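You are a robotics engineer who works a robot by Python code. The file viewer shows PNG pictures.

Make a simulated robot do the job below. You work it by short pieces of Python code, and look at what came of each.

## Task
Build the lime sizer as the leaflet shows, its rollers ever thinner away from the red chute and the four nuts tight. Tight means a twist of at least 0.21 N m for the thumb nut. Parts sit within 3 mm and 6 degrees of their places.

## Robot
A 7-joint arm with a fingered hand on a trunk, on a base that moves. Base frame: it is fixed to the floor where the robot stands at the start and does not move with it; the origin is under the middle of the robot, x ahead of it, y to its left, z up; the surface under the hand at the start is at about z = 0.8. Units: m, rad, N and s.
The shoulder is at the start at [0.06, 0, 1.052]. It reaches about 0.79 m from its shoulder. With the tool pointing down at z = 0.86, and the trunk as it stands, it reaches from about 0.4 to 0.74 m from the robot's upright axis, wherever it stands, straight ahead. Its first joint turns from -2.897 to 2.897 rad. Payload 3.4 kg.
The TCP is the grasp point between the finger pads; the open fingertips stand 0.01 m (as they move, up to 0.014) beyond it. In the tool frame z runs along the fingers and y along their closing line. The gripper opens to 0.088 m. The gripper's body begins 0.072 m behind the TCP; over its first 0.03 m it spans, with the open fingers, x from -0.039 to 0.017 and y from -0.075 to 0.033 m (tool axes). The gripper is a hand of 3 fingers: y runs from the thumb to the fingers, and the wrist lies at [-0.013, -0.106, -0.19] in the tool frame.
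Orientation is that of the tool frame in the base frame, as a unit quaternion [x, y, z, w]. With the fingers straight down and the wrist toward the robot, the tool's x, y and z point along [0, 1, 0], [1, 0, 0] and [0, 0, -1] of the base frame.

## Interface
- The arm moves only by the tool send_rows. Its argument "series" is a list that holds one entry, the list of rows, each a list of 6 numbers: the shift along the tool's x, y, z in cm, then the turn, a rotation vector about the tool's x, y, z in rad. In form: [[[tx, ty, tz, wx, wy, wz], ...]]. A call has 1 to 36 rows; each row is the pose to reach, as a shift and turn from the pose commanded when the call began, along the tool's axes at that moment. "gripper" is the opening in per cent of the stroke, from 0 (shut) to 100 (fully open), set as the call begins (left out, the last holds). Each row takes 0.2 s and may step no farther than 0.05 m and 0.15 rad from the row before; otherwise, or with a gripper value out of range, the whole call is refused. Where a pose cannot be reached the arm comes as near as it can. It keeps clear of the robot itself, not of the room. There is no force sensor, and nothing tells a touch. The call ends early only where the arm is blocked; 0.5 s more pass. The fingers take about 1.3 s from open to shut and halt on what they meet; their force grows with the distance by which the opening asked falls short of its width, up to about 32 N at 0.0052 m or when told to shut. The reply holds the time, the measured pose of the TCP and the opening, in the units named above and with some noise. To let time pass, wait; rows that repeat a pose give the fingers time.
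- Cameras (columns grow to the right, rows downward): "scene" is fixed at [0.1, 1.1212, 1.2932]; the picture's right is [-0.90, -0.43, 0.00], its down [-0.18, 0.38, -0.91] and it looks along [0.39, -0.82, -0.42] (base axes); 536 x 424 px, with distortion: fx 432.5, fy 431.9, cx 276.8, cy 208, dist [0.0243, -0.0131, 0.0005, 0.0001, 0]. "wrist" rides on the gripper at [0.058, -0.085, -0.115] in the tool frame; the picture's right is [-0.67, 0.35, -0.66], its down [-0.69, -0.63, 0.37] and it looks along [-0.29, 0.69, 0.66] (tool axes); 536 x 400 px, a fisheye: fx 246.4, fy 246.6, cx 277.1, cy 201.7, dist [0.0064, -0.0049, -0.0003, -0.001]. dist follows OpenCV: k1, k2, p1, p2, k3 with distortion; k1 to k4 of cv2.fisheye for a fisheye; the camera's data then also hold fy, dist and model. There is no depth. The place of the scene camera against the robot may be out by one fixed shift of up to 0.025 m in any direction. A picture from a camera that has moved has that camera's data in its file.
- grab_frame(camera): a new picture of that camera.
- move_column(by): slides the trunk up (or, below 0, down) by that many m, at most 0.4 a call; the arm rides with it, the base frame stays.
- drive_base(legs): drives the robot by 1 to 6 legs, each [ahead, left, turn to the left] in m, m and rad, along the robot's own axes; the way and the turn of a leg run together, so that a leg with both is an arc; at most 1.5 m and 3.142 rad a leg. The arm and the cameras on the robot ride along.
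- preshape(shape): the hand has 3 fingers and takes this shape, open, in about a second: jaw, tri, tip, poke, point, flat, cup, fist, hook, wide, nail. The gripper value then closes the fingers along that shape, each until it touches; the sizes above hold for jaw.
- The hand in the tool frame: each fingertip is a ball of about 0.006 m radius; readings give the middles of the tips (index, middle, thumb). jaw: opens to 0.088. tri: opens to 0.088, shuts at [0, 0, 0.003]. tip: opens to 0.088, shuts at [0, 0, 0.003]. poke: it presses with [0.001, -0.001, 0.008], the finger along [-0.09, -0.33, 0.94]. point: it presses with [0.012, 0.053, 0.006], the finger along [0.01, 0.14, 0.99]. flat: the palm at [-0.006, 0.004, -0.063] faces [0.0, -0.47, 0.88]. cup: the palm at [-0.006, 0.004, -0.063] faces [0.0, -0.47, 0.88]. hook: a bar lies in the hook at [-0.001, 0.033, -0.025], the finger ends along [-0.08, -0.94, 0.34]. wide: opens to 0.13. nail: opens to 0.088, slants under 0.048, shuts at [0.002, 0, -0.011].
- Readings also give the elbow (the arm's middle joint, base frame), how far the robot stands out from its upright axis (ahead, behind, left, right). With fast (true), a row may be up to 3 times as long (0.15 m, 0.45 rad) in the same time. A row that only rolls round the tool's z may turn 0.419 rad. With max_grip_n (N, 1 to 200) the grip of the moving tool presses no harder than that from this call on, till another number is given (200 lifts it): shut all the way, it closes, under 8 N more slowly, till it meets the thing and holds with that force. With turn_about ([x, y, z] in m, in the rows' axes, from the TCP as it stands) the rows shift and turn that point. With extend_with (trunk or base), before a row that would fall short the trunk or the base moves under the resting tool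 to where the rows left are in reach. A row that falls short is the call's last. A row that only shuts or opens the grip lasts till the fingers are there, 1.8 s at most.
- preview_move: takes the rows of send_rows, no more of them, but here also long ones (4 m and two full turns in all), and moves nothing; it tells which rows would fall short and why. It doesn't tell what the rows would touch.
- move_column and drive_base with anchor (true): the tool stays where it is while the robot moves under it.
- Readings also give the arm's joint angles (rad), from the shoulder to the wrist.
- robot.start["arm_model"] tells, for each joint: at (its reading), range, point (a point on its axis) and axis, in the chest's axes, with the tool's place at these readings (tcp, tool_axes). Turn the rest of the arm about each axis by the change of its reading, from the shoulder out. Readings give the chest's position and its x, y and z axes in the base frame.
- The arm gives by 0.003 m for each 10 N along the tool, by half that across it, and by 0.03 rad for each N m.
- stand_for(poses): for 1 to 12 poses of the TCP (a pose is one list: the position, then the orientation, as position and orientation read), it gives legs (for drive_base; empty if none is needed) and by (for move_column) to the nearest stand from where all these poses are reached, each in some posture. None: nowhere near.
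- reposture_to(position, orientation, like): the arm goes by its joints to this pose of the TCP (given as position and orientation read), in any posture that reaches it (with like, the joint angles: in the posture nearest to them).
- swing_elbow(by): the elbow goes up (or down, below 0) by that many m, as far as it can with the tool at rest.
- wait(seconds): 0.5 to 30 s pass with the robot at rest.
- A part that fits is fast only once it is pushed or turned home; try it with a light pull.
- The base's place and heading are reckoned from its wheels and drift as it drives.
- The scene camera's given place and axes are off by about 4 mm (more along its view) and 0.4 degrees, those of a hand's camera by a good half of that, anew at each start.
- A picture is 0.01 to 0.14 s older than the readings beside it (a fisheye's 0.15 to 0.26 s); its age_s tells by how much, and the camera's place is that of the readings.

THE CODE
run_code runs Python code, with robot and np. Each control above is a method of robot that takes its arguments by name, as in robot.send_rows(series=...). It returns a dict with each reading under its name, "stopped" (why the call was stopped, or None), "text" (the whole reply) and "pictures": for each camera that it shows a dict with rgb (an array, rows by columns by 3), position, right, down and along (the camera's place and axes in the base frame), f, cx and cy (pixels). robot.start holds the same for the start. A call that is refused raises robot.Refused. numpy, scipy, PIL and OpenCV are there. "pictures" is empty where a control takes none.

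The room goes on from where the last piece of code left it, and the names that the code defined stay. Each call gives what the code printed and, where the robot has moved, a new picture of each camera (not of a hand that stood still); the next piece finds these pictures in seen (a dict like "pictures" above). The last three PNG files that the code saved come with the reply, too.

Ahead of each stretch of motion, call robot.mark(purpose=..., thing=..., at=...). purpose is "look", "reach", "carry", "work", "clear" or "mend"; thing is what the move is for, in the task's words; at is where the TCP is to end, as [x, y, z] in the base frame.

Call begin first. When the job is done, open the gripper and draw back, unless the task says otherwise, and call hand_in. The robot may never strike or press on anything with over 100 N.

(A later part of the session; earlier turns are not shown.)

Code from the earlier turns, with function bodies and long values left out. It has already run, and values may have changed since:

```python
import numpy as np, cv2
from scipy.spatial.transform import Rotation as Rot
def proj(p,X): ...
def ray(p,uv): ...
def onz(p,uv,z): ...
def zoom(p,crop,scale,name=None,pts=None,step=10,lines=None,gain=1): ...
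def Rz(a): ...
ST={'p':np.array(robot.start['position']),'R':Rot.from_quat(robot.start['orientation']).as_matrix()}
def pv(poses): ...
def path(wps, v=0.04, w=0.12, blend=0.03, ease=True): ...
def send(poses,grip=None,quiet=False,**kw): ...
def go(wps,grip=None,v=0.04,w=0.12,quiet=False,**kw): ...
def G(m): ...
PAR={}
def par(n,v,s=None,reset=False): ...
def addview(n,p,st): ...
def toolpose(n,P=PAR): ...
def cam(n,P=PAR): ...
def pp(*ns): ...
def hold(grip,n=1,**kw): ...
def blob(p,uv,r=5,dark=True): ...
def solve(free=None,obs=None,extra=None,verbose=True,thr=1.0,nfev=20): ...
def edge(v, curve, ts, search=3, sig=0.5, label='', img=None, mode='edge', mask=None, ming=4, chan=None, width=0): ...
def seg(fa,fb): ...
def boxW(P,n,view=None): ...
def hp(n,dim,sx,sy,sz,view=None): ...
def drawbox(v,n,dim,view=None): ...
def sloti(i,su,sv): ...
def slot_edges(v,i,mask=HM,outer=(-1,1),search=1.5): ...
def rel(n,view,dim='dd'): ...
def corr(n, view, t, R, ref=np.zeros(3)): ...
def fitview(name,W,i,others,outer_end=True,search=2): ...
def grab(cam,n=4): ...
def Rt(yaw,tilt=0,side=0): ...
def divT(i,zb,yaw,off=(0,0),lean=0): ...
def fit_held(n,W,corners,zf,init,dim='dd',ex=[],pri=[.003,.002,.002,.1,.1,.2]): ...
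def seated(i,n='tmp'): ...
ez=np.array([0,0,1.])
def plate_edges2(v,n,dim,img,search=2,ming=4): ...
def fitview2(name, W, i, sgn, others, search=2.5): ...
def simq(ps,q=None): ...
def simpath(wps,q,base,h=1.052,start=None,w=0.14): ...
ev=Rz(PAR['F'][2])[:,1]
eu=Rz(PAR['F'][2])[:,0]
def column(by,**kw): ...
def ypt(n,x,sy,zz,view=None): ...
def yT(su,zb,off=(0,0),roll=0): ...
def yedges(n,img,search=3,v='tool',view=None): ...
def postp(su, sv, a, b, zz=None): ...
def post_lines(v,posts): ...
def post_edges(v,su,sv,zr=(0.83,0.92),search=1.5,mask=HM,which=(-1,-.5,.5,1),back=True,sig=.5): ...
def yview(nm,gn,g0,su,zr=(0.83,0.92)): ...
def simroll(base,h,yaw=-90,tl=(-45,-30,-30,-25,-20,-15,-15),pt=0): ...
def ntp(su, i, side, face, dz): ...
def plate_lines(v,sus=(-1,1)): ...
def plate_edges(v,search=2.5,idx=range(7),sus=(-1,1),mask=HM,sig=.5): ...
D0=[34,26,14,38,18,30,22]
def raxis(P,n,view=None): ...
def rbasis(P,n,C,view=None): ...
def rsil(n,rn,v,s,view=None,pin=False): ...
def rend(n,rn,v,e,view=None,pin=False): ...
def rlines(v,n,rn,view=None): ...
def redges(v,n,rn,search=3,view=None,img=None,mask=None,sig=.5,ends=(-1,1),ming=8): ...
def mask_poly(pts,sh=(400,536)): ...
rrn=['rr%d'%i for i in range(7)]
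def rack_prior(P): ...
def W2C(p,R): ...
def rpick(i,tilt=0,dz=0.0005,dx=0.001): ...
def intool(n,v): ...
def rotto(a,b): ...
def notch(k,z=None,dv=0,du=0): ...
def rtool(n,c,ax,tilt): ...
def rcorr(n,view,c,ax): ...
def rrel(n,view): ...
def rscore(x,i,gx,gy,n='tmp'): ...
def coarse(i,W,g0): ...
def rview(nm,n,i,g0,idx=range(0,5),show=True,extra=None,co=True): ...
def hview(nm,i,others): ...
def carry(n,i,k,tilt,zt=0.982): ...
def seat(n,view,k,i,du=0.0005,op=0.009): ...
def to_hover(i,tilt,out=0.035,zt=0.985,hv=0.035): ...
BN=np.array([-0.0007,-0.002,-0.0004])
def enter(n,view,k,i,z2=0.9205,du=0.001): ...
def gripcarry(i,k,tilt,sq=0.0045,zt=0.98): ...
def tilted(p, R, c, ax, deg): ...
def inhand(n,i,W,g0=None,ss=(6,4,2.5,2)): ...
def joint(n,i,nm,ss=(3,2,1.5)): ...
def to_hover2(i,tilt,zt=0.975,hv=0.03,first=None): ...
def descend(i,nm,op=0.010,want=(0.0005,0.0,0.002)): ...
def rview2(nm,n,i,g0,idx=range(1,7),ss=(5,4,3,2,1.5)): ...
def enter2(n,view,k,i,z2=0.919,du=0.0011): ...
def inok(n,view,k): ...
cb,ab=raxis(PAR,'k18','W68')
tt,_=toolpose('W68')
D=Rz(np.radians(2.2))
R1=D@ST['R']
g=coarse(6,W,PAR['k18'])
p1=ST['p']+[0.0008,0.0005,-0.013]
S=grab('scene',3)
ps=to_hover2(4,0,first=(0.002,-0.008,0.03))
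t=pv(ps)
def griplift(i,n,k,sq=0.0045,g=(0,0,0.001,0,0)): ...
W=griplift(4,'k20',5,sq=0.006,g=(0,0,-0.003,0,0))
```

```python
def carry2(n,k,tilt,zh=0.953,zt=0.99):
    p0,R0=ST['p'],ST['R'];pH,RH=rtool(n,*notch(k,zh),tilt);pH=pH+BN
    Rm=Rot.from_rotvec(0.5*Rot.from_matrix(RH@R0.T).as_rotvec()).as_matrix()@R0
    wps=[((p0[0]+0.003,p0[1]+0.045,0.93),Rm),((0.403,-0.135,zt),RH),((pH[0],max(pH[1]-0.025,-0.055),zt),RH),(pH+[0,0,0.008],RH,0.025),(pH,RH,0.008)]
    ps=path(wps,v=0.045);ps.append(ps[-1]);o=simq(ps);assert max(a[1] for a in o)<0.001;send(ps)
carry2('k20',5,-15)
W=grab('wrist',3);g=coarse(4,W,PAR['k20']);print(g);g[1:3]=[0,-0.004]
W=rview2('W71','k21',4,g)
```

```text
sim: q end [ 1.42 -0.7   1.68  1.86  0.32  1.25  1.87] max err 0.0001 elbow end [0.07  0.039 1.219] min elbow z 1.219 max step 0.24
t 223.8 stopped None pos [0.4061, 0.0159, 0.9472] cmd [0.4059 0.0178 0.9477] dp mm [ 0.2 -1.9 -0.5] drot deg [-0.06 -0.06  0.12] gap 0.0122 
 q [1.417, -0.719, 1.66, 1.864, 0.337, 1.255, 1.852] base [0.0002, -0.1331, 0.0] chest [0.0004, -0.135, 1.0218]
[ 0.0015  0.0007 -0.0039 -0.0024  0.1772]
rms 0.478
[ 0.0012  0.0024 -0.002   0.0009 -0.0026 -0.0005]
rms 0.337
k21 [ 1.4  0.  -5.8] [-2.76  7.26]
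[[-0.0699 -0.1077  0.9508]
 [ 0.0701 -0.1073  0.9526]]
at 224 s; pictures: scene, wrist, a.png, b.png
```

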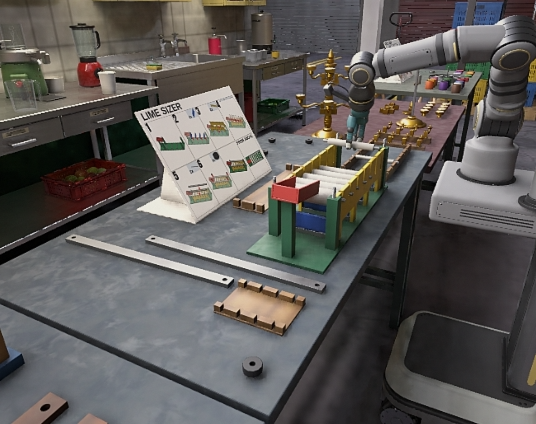

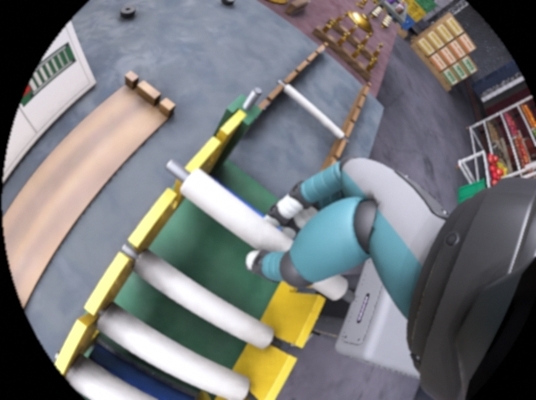

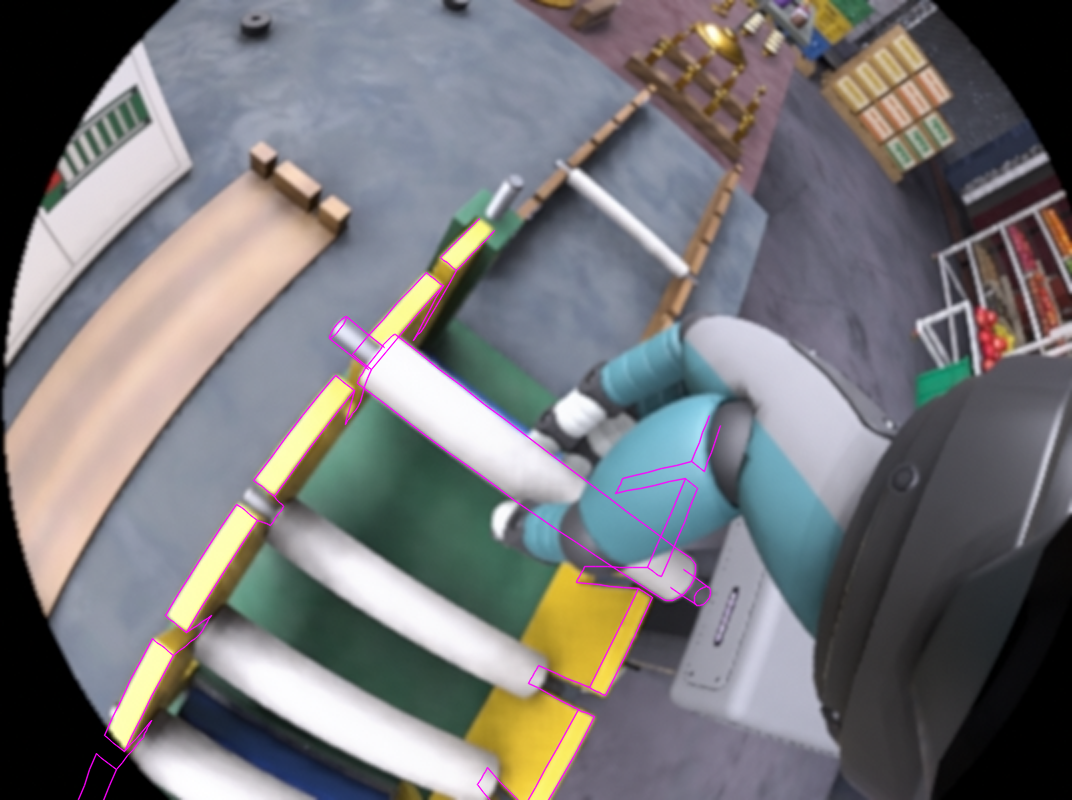

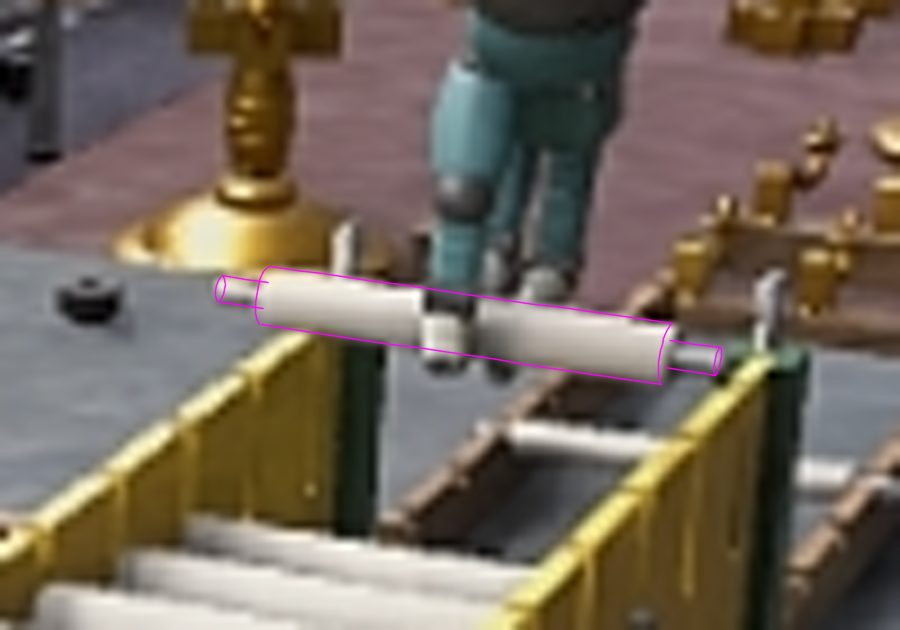

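```python
def enter2(n,view,k,i,z2=0.919,du=0.0006,dv=0.0005):
    r=D0[i]/2000
    p1,R1=rcorr(n,view,*notch(k,0.9268+r+0.004,du=du,dv=dv));p2,R2=rcorr(n,view,*notch(k,z2,du=du,dv=dv))
    send(path([(p1,R1,0.007),(p2,R2,0.006)],w=0.035))
def rview3(nm,n,i,g0):
    W=grab('wrist',3);g=coarse(i,W,g0);g[1:3]=g0[1:3];return rview2(nm,n,i,g)
enter2('k21','W71',5,4)
W=rview3('W72','k22',4,PAR['k21']);print(inok('k22','W72',5))
```

```text
t 225.6 stopped None pos [0.4056, 0.0172, 0.9143] cmd [0.4063 0.0175 0.915 ] dp mm [-0.7 -0.3 -0.7] drot deg [-0.06 -0.01 -0.02] gap 0.0122 
 q [1.468, -0.757, 1.738, 1.902, 0.387, 1.182, 1.845] base [0.0002, -0.1331, 0.0] chest [0.0004, -0.135, 1.0218]
rms 0.447
[ 0.0008  0.0029  0.0005  0.0022 -0.0036  0.0016]
rms 0.509
k22 [ 1.9  0.8 -4.6] [-1.85  8.48]
[[-0.0675 -0.108   0.9208]
 [ 0.0725 -0.1088  0.9181]]
True
at 226 s; pictures: scene, wrist, a.png, b.png
```

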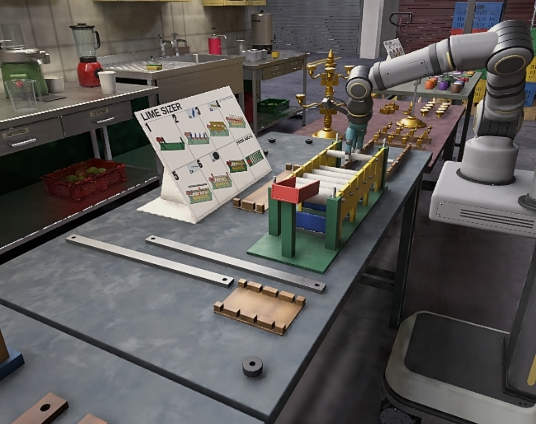

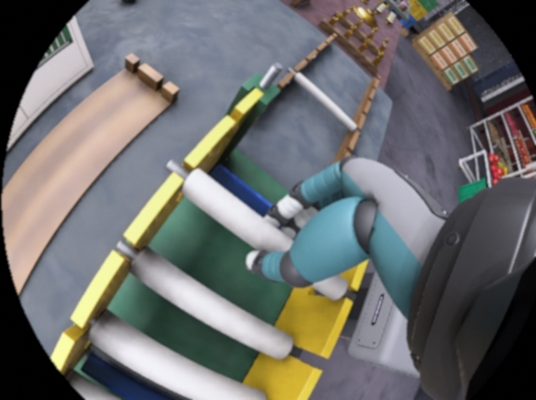

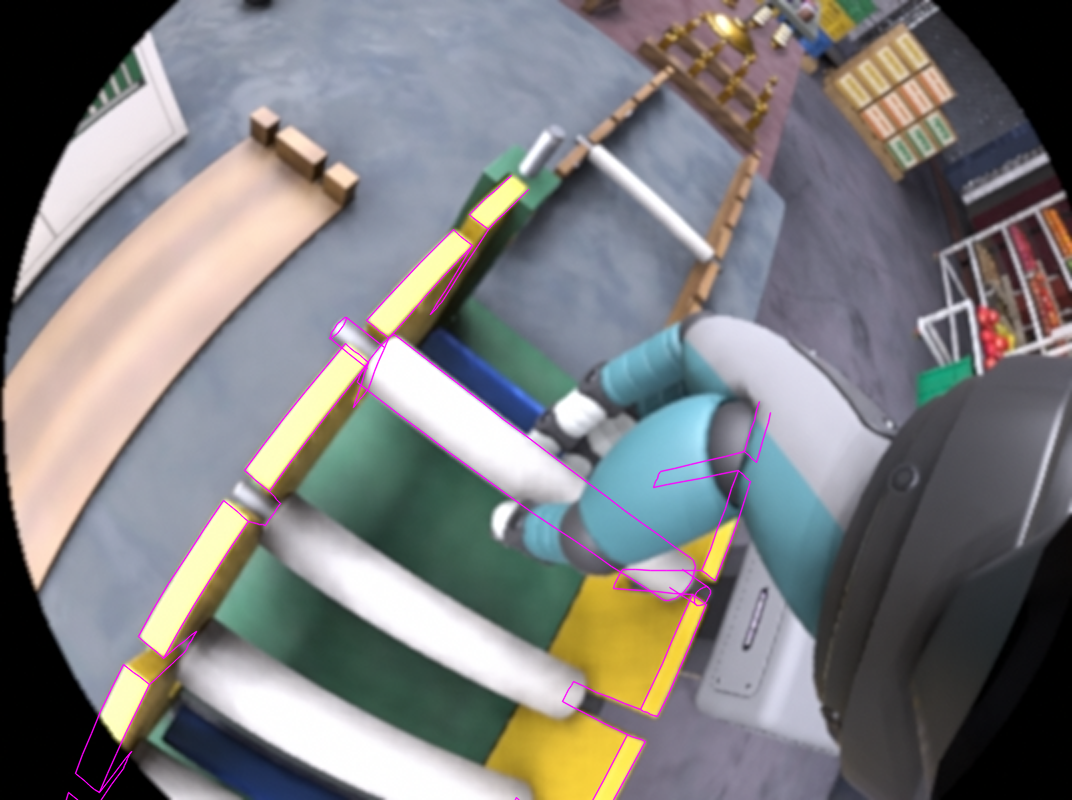

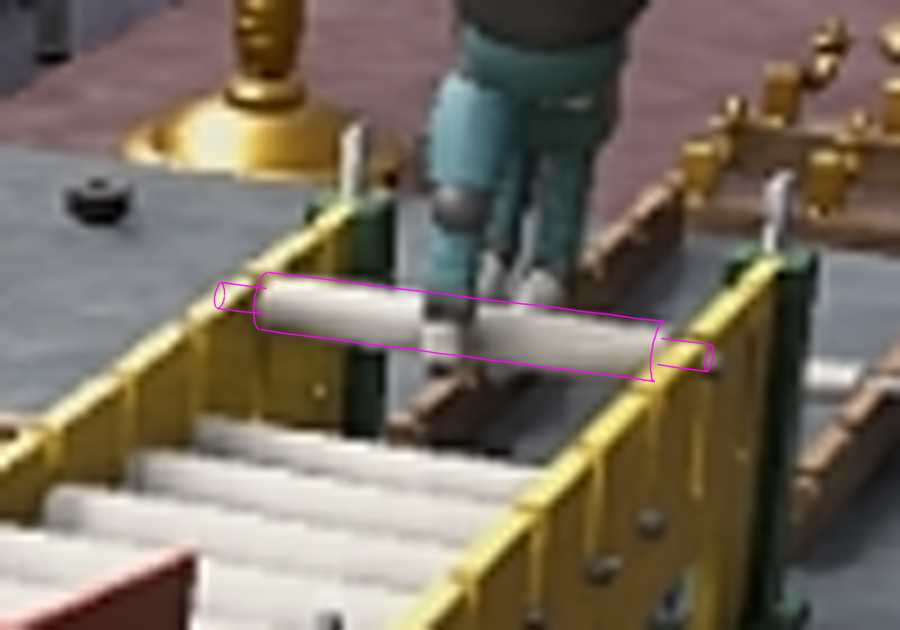

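```python
seat('k22','W72',5,4,du=0.0012)
S=grab('scene',3);zoom(S,(290,140,400,210),9,'b.png',step=0)
ps=to_hover2(2,-5,zt=0.965);o=simq(ps);t=pv(ps);print(t)
for a,b in ps:print(np.round(a,3),np.round(a+b@np.array([0.058,-0.085,-0.107]),3))
if t.startswith('every'):
    robot.mark(purpose='reach',thing='14 mm white roller',at=[0.399,-0.261,0.824])
    send(ps);W=hview('W73',2,[2])
```

```text
t 227.3 stopped None pos [0.4047, 0.0175, 0.8774] cmd [0.405  0.0175 0.8767] dp mm [-0.3 -0.   0.7] drot deg [0.34 0.28 0.18] gap 0.0123 
 q [1.494, -0.805, 1.815, 1.958, 0.447, 1.068, 1.836] base [0.0002, -0.1331, 0.0] chest [0.0005, -0.135, 1.0218]
t 228.1 stopped None pos [0.4047, 0.0174, 0.8777] cmd [0.405  0.0175 0.8767] dp mm [-0.3 -0.1  1. ] drot deg [0.34 0.28 0.18] gap 0.0251 
 q [1.494, -0.805, 1.813, 1.958, 0.447, 1.068, 1.836] base [0.0002, -0.1331, 0.0] chest [0.0004, -0.135, 1.0218]
sim: q end [ 2.14 -0.68  1.87  2.16  0.15  0.67  1.32] max err 0.0 elbow end [ 0.181 -0.009  1.218] min elbow z 1.199 max step 0.15
every row is in reach
fingertips at the last pose, as now bent (base frame): [[0.403, -0.284, 0.851], [0.389, -0.283, 0.852], [0.399, -0.245, 0.856]]
[0.404 0.015 0.885] [0.45  0.065 1.017]
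[0.401 0.011 0.901] [0.448 0.061 1.033]
[ 0.401 -0.004  0.932] [0.45  0.05  1.062]
[ 0.401 -0.04   0.946] [0.455 0.021 1.071]
[ 0.402 -0.081  0.948] [ 0.459 -0.014  1.068]
[ 0.403 -0.124  0.949] [ 0.464 -0.051  1.063]
[ 0.402 -0.163  0.936] [ 0.462 -0.09   1.05 ]
[ 0.401 -0.204  0.923] [ 0.461 -0.13   1.037]
[ 0.4   -0.245  0.909] [ 0.46  -0.171  1.023]
[ 0.399 -0.267  0.891] [ 0.459 -0.194  1.005]
[ 0.399 -0.265  0.868] [ 0.46  -0.192  0.982]
[ 0.399 -0.264  0.857] [ 0.46  -0.191  0.971]
[ 0.399 -0.264  0.857] [ 0.46  -0.191  0.971]
t 231.3 stopped None pos [0.3976, -0.2654, 0.858] cmd [ 0.3991 -0.2643  0.8566] dp mm [-1.5 -1.1  1.4] drot deg [-0.18  0.2   0.07] gap 0.0256 
 q [2.133, -0.682, 1.852, 2.166, 0.157, 0.672, 1.307] base [0.0002, -0.1331, 0.0] chest [0.0014, -0.1343, 1.0201]
rms 0.269
[-0.0021  0.0025  0.003   0.     -0.0002 -0.0003] [ 0.0007 -0.0002  0.0327  0.0008 -0.0026]
at 231 s; pictures: scene, wrist, b.png, a.png
```

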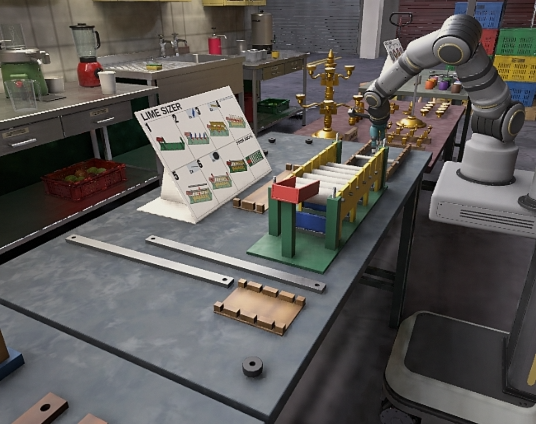

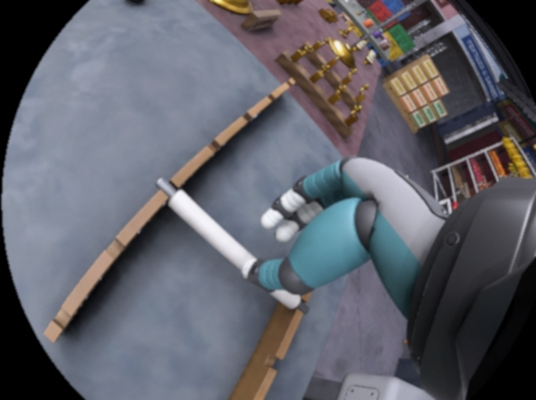

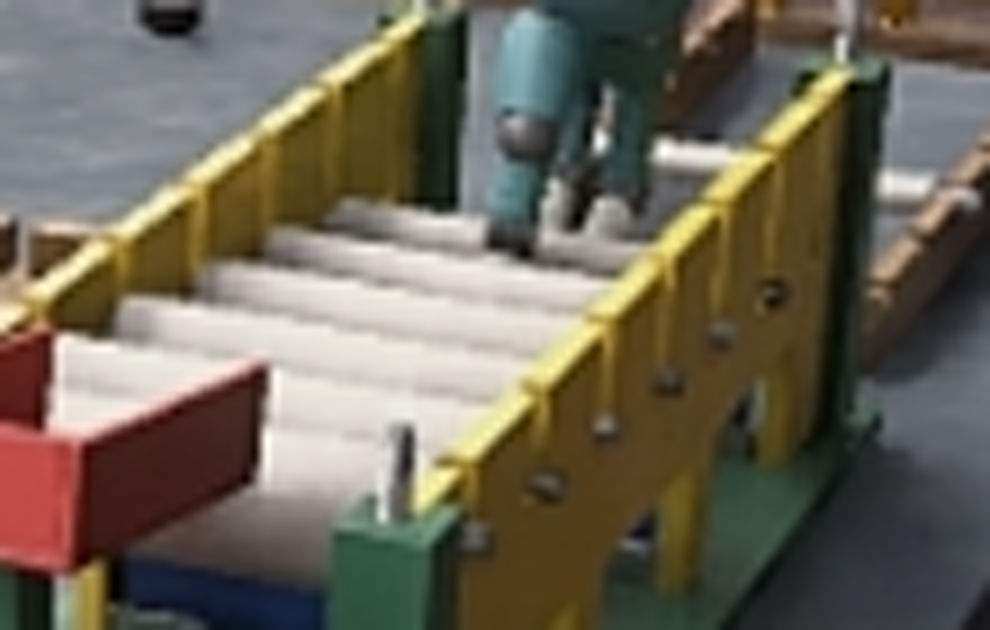

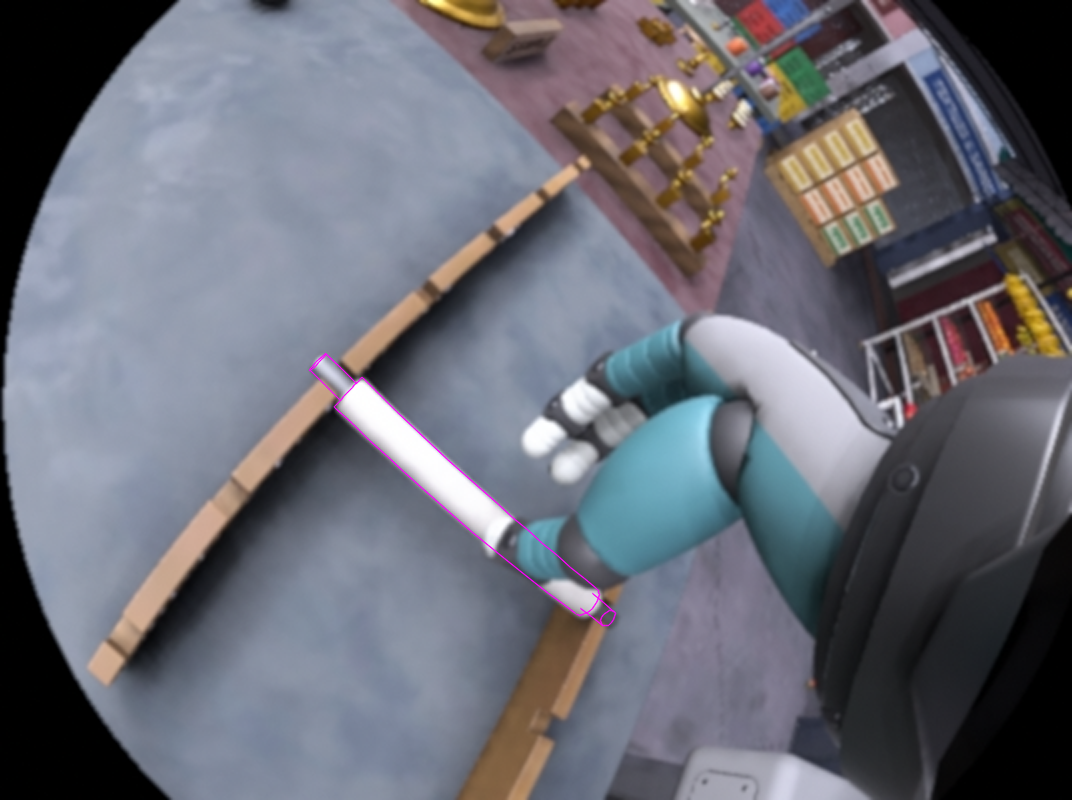

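```python
descend(2,'W73',op=0.012,want=(-0.0005,0,-0.003))
W=griplift(2,'k23',6,sq=0.006,g=(0,0,-0.004,0,0))
```

```text
sim: q end [ 2.22 -0.75  1.98  2.17  0.22  0.59  1.33] max err 0.0 elbow end [ 0.2   -0.003  1.201] min elbow z 1.201 max step 0.04
t 232.7 stopped None pos [0.4001, -0.262, 0.8217] cmd [ 0.4005 -0.2611  0.8211] dp mm [-0.4 -0.9  0.6] drot deg [-0.18  0.2   0.07] gap 0.0256 
 q [2.231, -0.749, 1.997, 2.162, 0.201, 0.586, 1.346] base [0.0002, -0.1331, 0.0] chest [0.0015, -0.1343, 1.0204]
t 235.6 stopped None pos [0.4006, -0.2558, 0.8703] cmd [ 0.4005 -0.2561  0.8711] dp mm [ 0.1  0.3 -0.8] drot deg [-0.18  0.08  0.07] gap 0.008 
 q [2.077, -0.66, 1.812, 2.15, 0.129, 0.723, 1.337] base [0.0002, -0.1331, 0.0] chest [0.0014, -0.1343, 1.0204]
[[0.0051, 0.0092, 0.0026], [-0.0089, 0.0091, 0.0036], [0.0006, -0.0092, 0.0016]]
rms 0.329
k23 [-3.8  2.7 -6.5] [  3.48 -10.78] sd [0.2 0.7 0.8] [0.66 0.69]
at 236 s; pictures: scene, wrist, a.png
```

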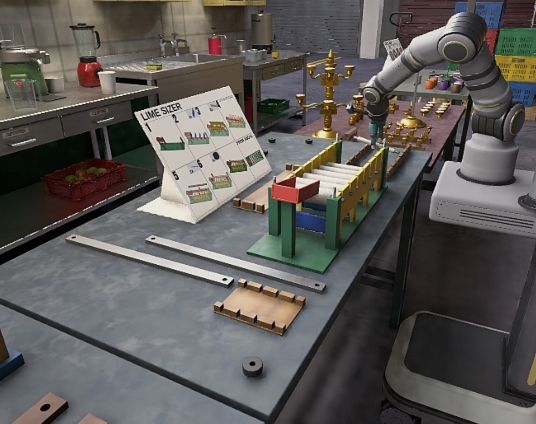

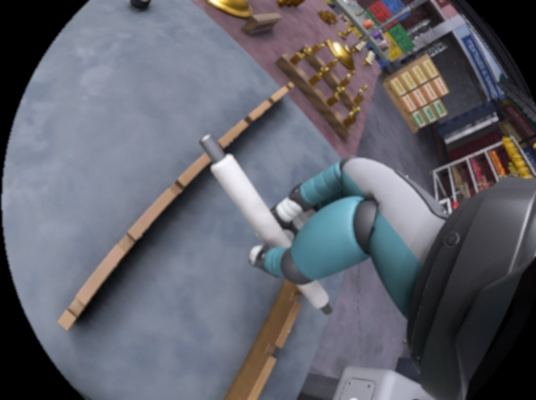

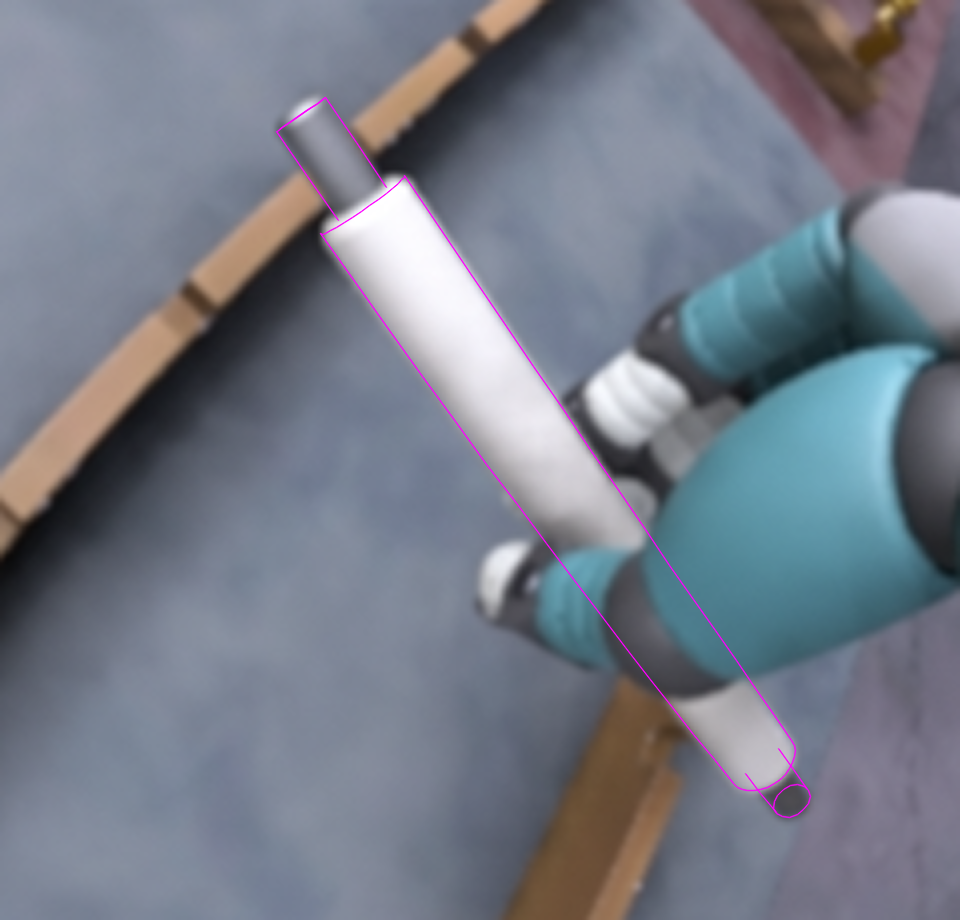

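```python
carry2('k23',6,-15,zh=0.948,zt=0.985)
W=rview3('W74','k24',2,PAR['k23'])
```

```text
sim: q end [ 1.74 -0.64  1.84  1.77  0.25  1.37  1.49] max err 0.0 elbow end [0.121 0.02  1.225] min elbow z 1.225 max step 0.16
t 238.0 stopped None pos [0.4083, -0.0347, 0.9413] cmd [ 0.4071 -0.0338  0.9414] dp mm [ 1.2 -0.9 -0.1] drot deg [0.04 0.04 0.18] gap 0.0079 
 q [1.745, -0.635, 1.848, 1.772, 0.243, 1.367, 1.492] base [0.0002, -0.1331, 0.0] chest [0.0014, -0.134, 1.0205]
rms 0.631
[-0.0003  0.0038 -0.0016 -0.0019  0.0024  0.0005]
rms 0.496
   edge SW74 Ssil 8 -0.82 0.41
k24 [-3.6  0.9 -7.5] [  3.42 -11.96]
[[-0.069  -0.1606  0.9468]
 [ 0.071  -0.1597  0.9495]]
at 238 s; pictures: scene, wrist, a.png, b.png
```

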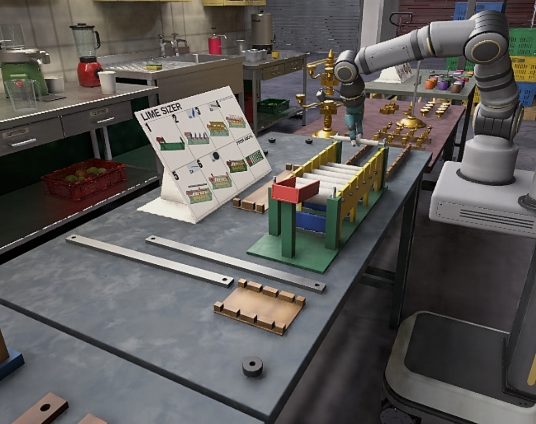

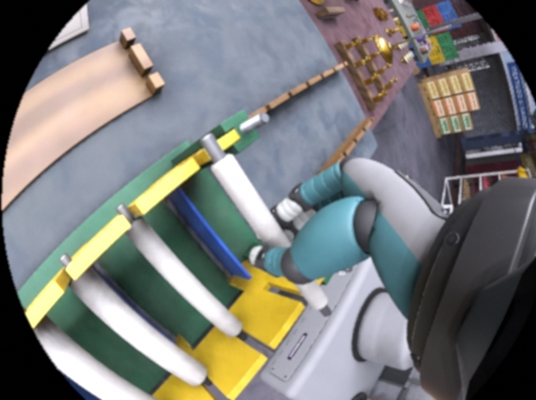

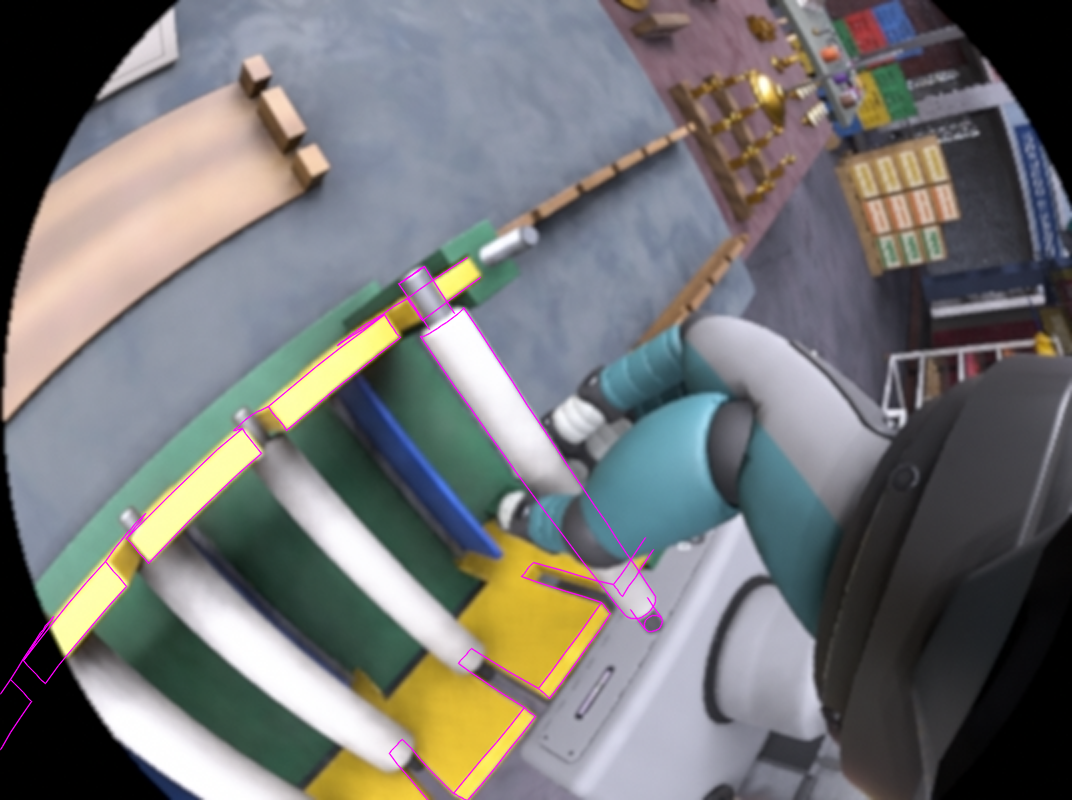

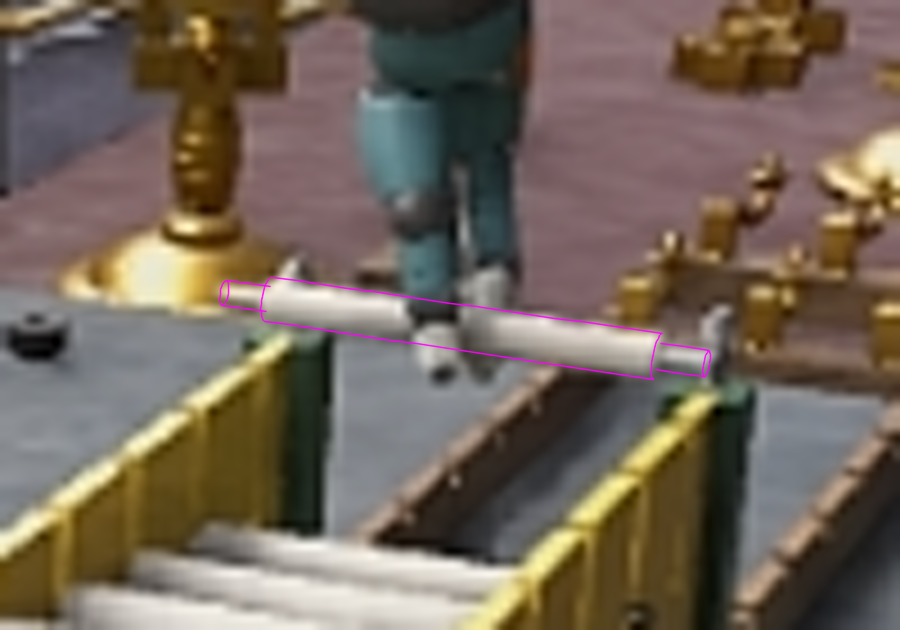

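```python
enter2('k24','W74',6,2,dv=0.0006)
W=rview3('W75','k25',2,PAR['k24']);print(inok('k25','W75',6))
```

```text
t 239.7 stopped None pos [0.4054, -0.034, 0.9113] cmd [ 0.4065 -0.0353  0.9122] dp mm [-1.1  1.3 -0.9] drot deg [-0.15  0.21  0.11] gap 0.0089 
 q [1.787, -0.689, 1.904, 1.803, 0.291, 1.314, 1.478] base [0.0002, -0.1331, 0.0] chest [0.0014, -0.134, 1.0205]
rms 0.539
[ 0.0002  0.0023  0.0002 -0.0006 -0.0069  0.0015]
rms 0.625
   edge tool pin 1 1.07 0.0
   edge tool pin 3 0.78 0.15
k25 [-3.3  0.6 -8.4] [ 8.04 -9.44]
[[-0.0698 -0.1562  0.9239]
 [ 0.0697 -0.1645  0.9162]]
False
at 240 s; pictures: scene, wrist, a.png, b.png
```

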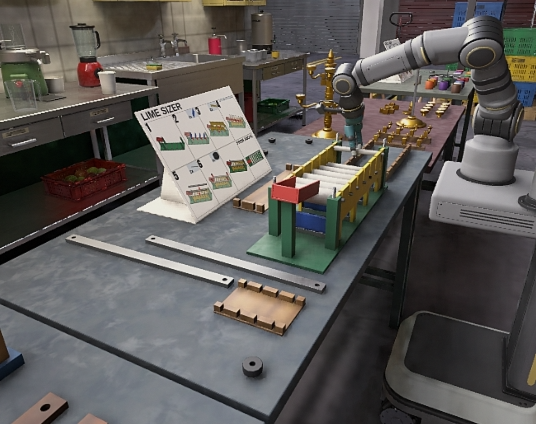

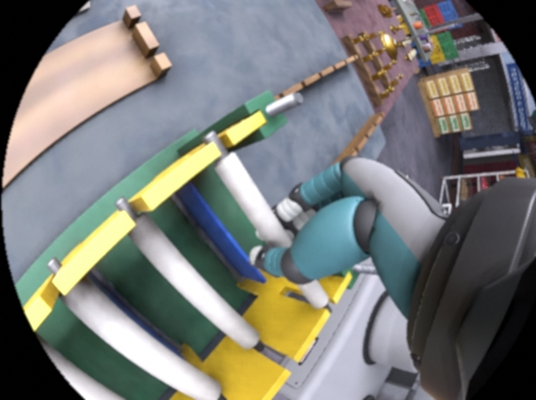

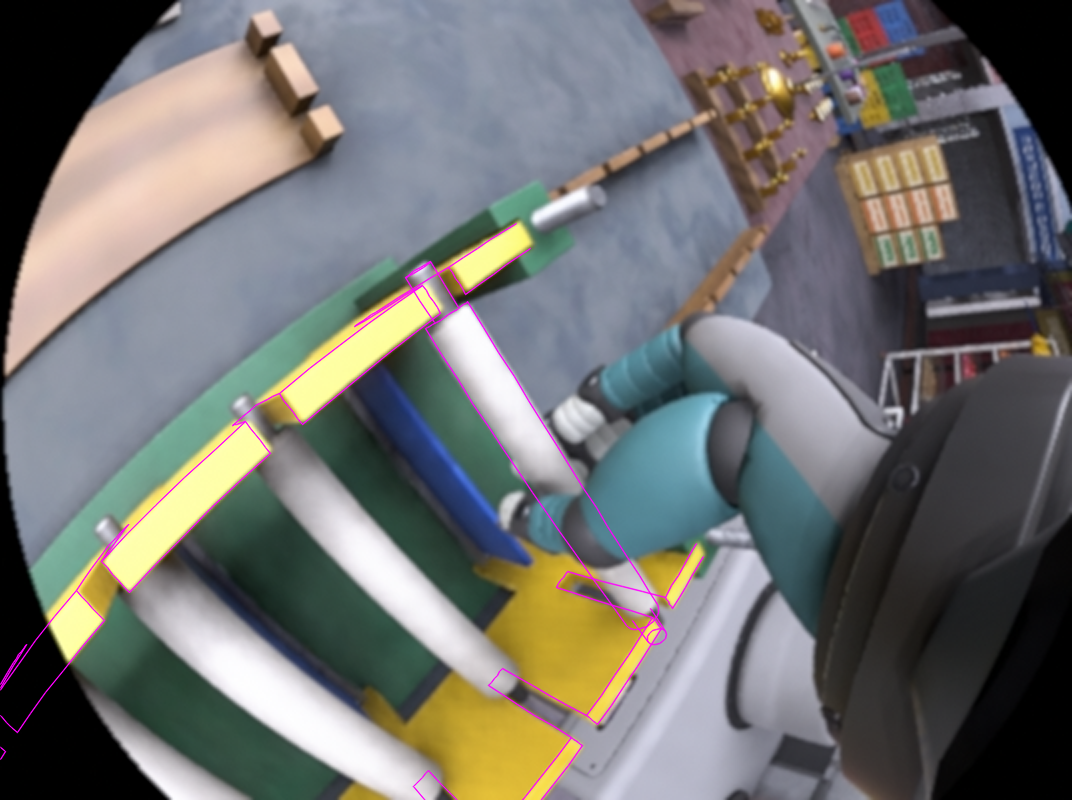

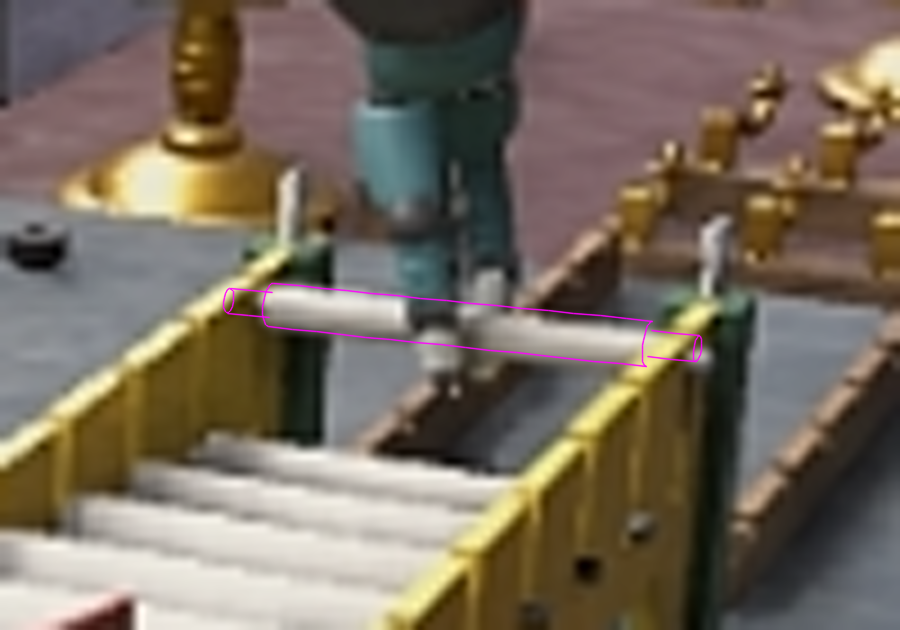

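```python
PAR['k25']=PAR['k24'].copy();joint('k25',2,'W75',ss=(3,2,1.5));ok=inok('k25','W75',6);print(ok)
zoom(W,(170,110,380,350),4,'a.png',step=0,lines=rlines('tool','k25','rr2'))
if ok:
    p1=ST['p']+[0.0005,-0.0005,-0.0425];send(path([(p1,ST['R'],0.007)]))
    robot.mark(purpose='clear',thing='14 mm white roller',at=list(map(float,p1+[0,0,0.08])));hold(G(0.024))
    S=grab('scene',3);zoom(S,(290,140,400,210),9,'b.png',step=0)
```

```text
rms 0.257
k25 [-3.9  3.  -7.2] [  4.4  -11.46]
[[-0.0707 -0.162   0.9188]
 [ 0.0693 -0.1629  0.918 ]]
True
t 241.6 stopped None pos [0.4076, -0.0345, 0.869] cmd [ 0.407  -0.0358  0.8697] dp mm [ 0.6  1.3 -0.7] drot deg [-0.13  0.19  0.22] gap 0.0092 
 q [1.838, -0.768, 1.977, 1.838, 0.363, 1.218, 1.464] base [0.0002, -0.1331, 0.0] chest [0.0014, -0.134, 1.0205]
t 242.3 stopped None pos [0.4076, -0.0346, 0.8692] cmd [ 0.407  -0.0358  0.8697] dp mm [ 0.6  1.2 -0.5] drot deg [-0.15  0.21  0.11] gap 0.0244 
 q [1.838, -0.768, 1.976, 1.838, 0.361, 1.218, 1.466] base [0.0002, -0.1331, 0.0] chest [0.0014, -0.134, 1.0205]
at 242 s; pictures: scene, wrist, a.png, b.png
```

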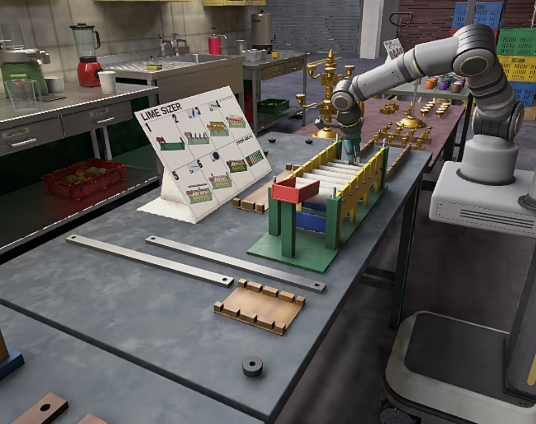

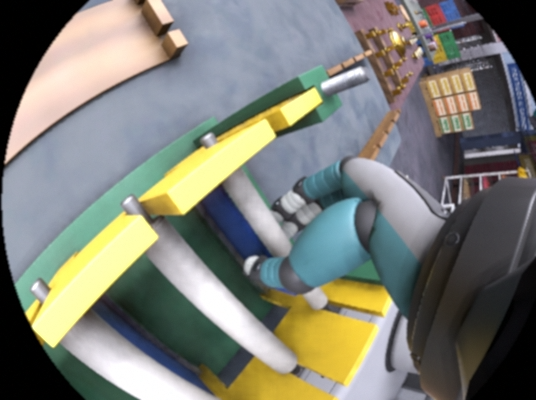

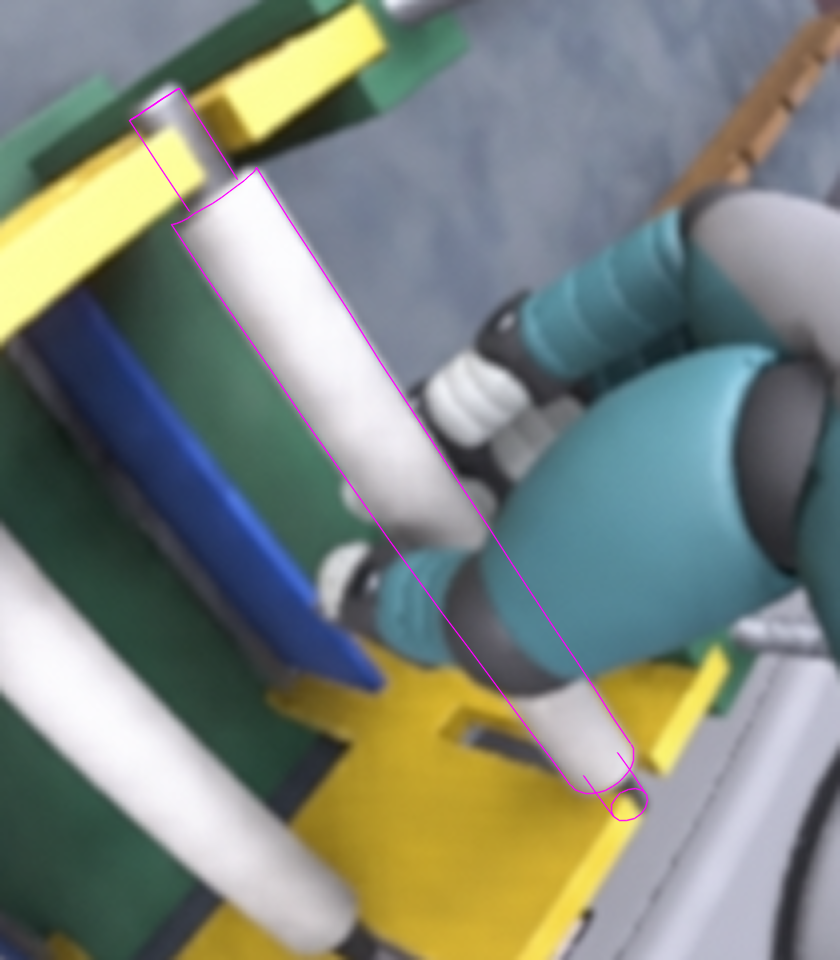

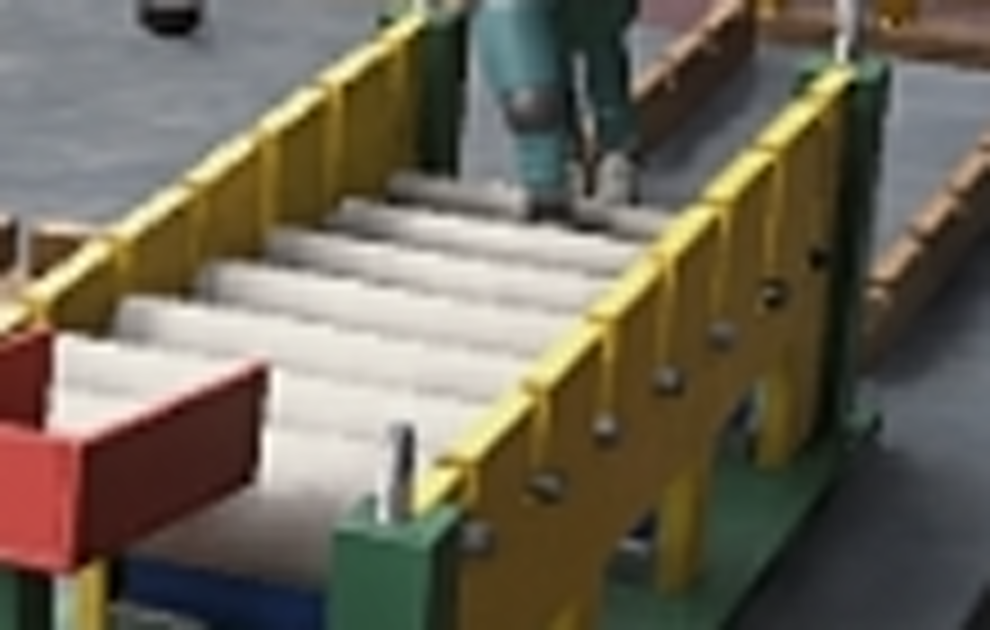

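```python
S=grab('scene',8);addview('S76',S,2);c=cam('S76')
zoom(S,(205,262,345,305),8,'a.png',step=10,gain=1.2)
zoom(S,(340,140,536,424),3.6,'b.png',step=20,gain=1.6)
zoom(S,(55,228,175,262),9,'c.png',step=10)
print(c['position'],[proj(c,PAR[n]) for n in('bA1','bA2','bB1','bB2','n1')])
```

```text
[0.0931 1.1288 1.2925] [array([316.8621, 284.5758]), array([152.6636, 238.1666]), array([224.2949, 278.9734]), array([ 73.189 , 236.9116]), array([251.89  , 363.1446])]
at 242 s; pictures: a.png, b.png, c.png
```

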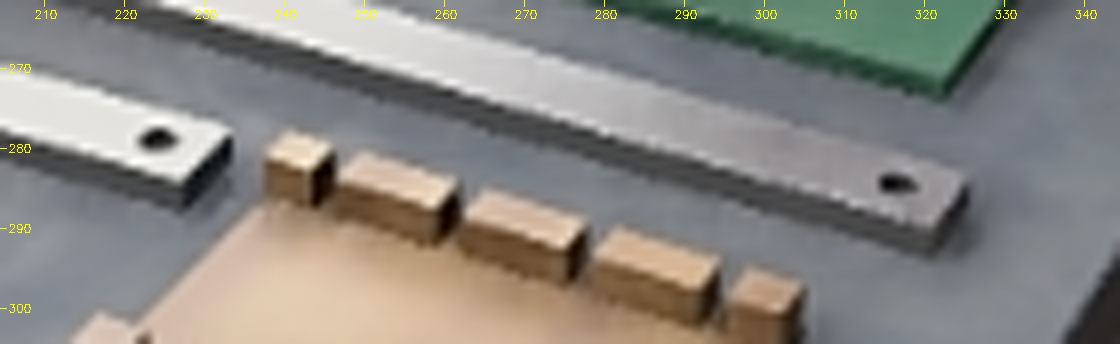

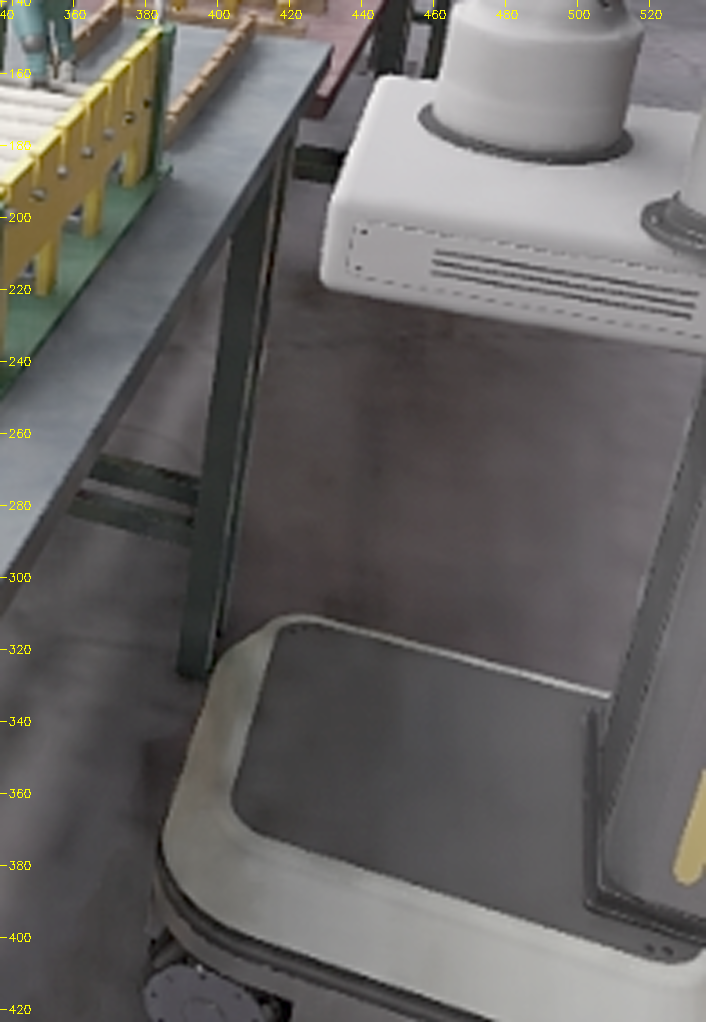

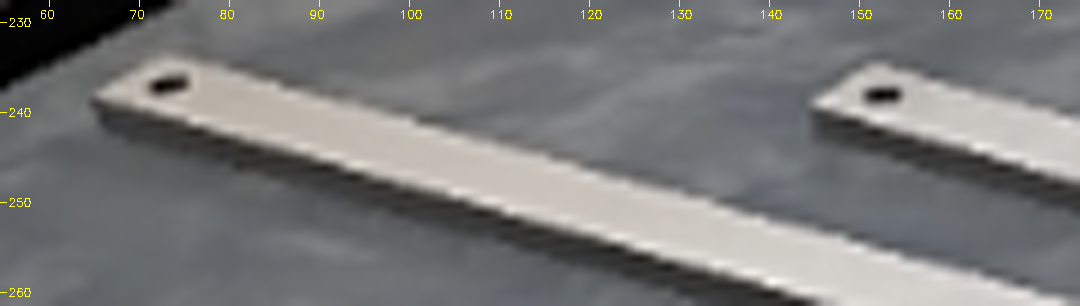

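```python
par('bd',[0.435,0.028,0.008],[.005,.003,.002],reset=True)
def barpose(h1,h2):
    a=h2-h1;a/=np.linalg.norm(a);a[2]=0;R=np.c_[a,np.cross(-ez,a),-ez];return np.r_[(h1+h2)/2,Rot.from_matrix(R).as_rotvec()]
par('bA',barpose(PAR['bA1'],PAR['bA2']),[.002,.002,.0007,.01,.01,.01],reset=True);par('bB',barpose(PAR['bB1'],PAR['bB2']),[.002,.002,.0007,.01,.01,.01],reset=True)
def holep(n,s,view=None,sz=0):
    def f(P):
        t,R=boxW(P,n,view);return t+R@np.array([s*P['stud'][1],0,sz*P['bd'][2]])
    return f
def flat(P): return np.r_[boxW(P,'bA')[1][:2,2],boxW(P,'bB')[1][:2,2]]/0.0005
for it,s in enumerate((2.5,1.8,1.5)):
    E=[]
    for n,uv in(('bA',((316.6,284.4),(152.7,238.1))),('bB',((224.2,278.8),(73.3,236.9)))):
        h=lambda *a:hp(n,'bd',*a)
        for sy,sz in((1,0),(-1,0),(-1,1)):E+=edge('S76',seg(h(-1,sy,sz),h(1,sy,sz)),np.linspace(.03,.97,30),s,.25,'%s %d %d'%(n,sy,sz),ming=5)
        for sx,sz in((-1,0),(1,0)):E+=edge('S76',seg(h(sx,-1,sz),h(sx,1,sz)),[.3,.5,.7],s,.4,'end',ming=5)
        for k,sx in enumerate((-1,1)):E.append(('S76',holep(n,sx),blob(S,uv[k],3),.3,'hole'))
    solve(['bA','bB','bd'],E,[flat],verbose=it==2)
pp('bA','bB','bd')
zoom(S,(205,262,345,305),8,'a.png',step=10,lines=drawbox('S76','bA','bd')+drawbox('S76','bB','bd'))
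by=ST['r']['robot x, y, heading'][1]
print('leg foot',onz(c,(396,326),0.0),'table corner',onz(c,(430,152),0.801))
for w in(0.11,0.13,0.15):
    f=lambda uv:(lambda d,o:o+d*(by+w-o[1])/d[1])(ray(c,uv),c['position']);print(w,f((431,196)),f((430,219)),f((536,237)))
f=lambda uv,w:(lambda d,o:o+d*(by+w-o[1])/d[1])(ray(c,uv),c['position']);print('base',f((385,385),0.2),f((410,400),0.24))
```

```text
rms 0.103
bA [ 0.5247  0.4707  0.8081  3.1413 -0.0457 -0.0001] +- [0.0005 0.0007 0.0005 0.0005 0.0027 0.0008]
bB [ 0.6948  0.5364  0.8077  3.1416  0.0075 -0.0002] +- [0.0007 0.0007 0.0005 0.0005 0.0026 0.0008]
bd [0.4345 0.0246 0.0095] +- [0.0008 0.0004 0.0003]
leg foot [ 0.2742 -0.4683  0.    ] table corner [ 0.245 -0.493  0.801]
0.11 [ 0.1812 -0.0231  0.8218] [ 0.1742 -0.0231  0.7535] [-0.0809 -0.0231  0.757 ]
0.13 [ 0.1797 -0.0031  0.83  ] [ 0.1728 -0.0031  0.7629] [-0.0779 -0.0031  0.7663]
0.15 [0.1782 0.0169 0.8381] [0.1714 0.0169 0.7723] [-0.0748  0.0169  0.7756]
base [0.2219 0.0669 0.1928] [0.1395 0.1069 0.2091]
at 242 s; pictures: a.png
```

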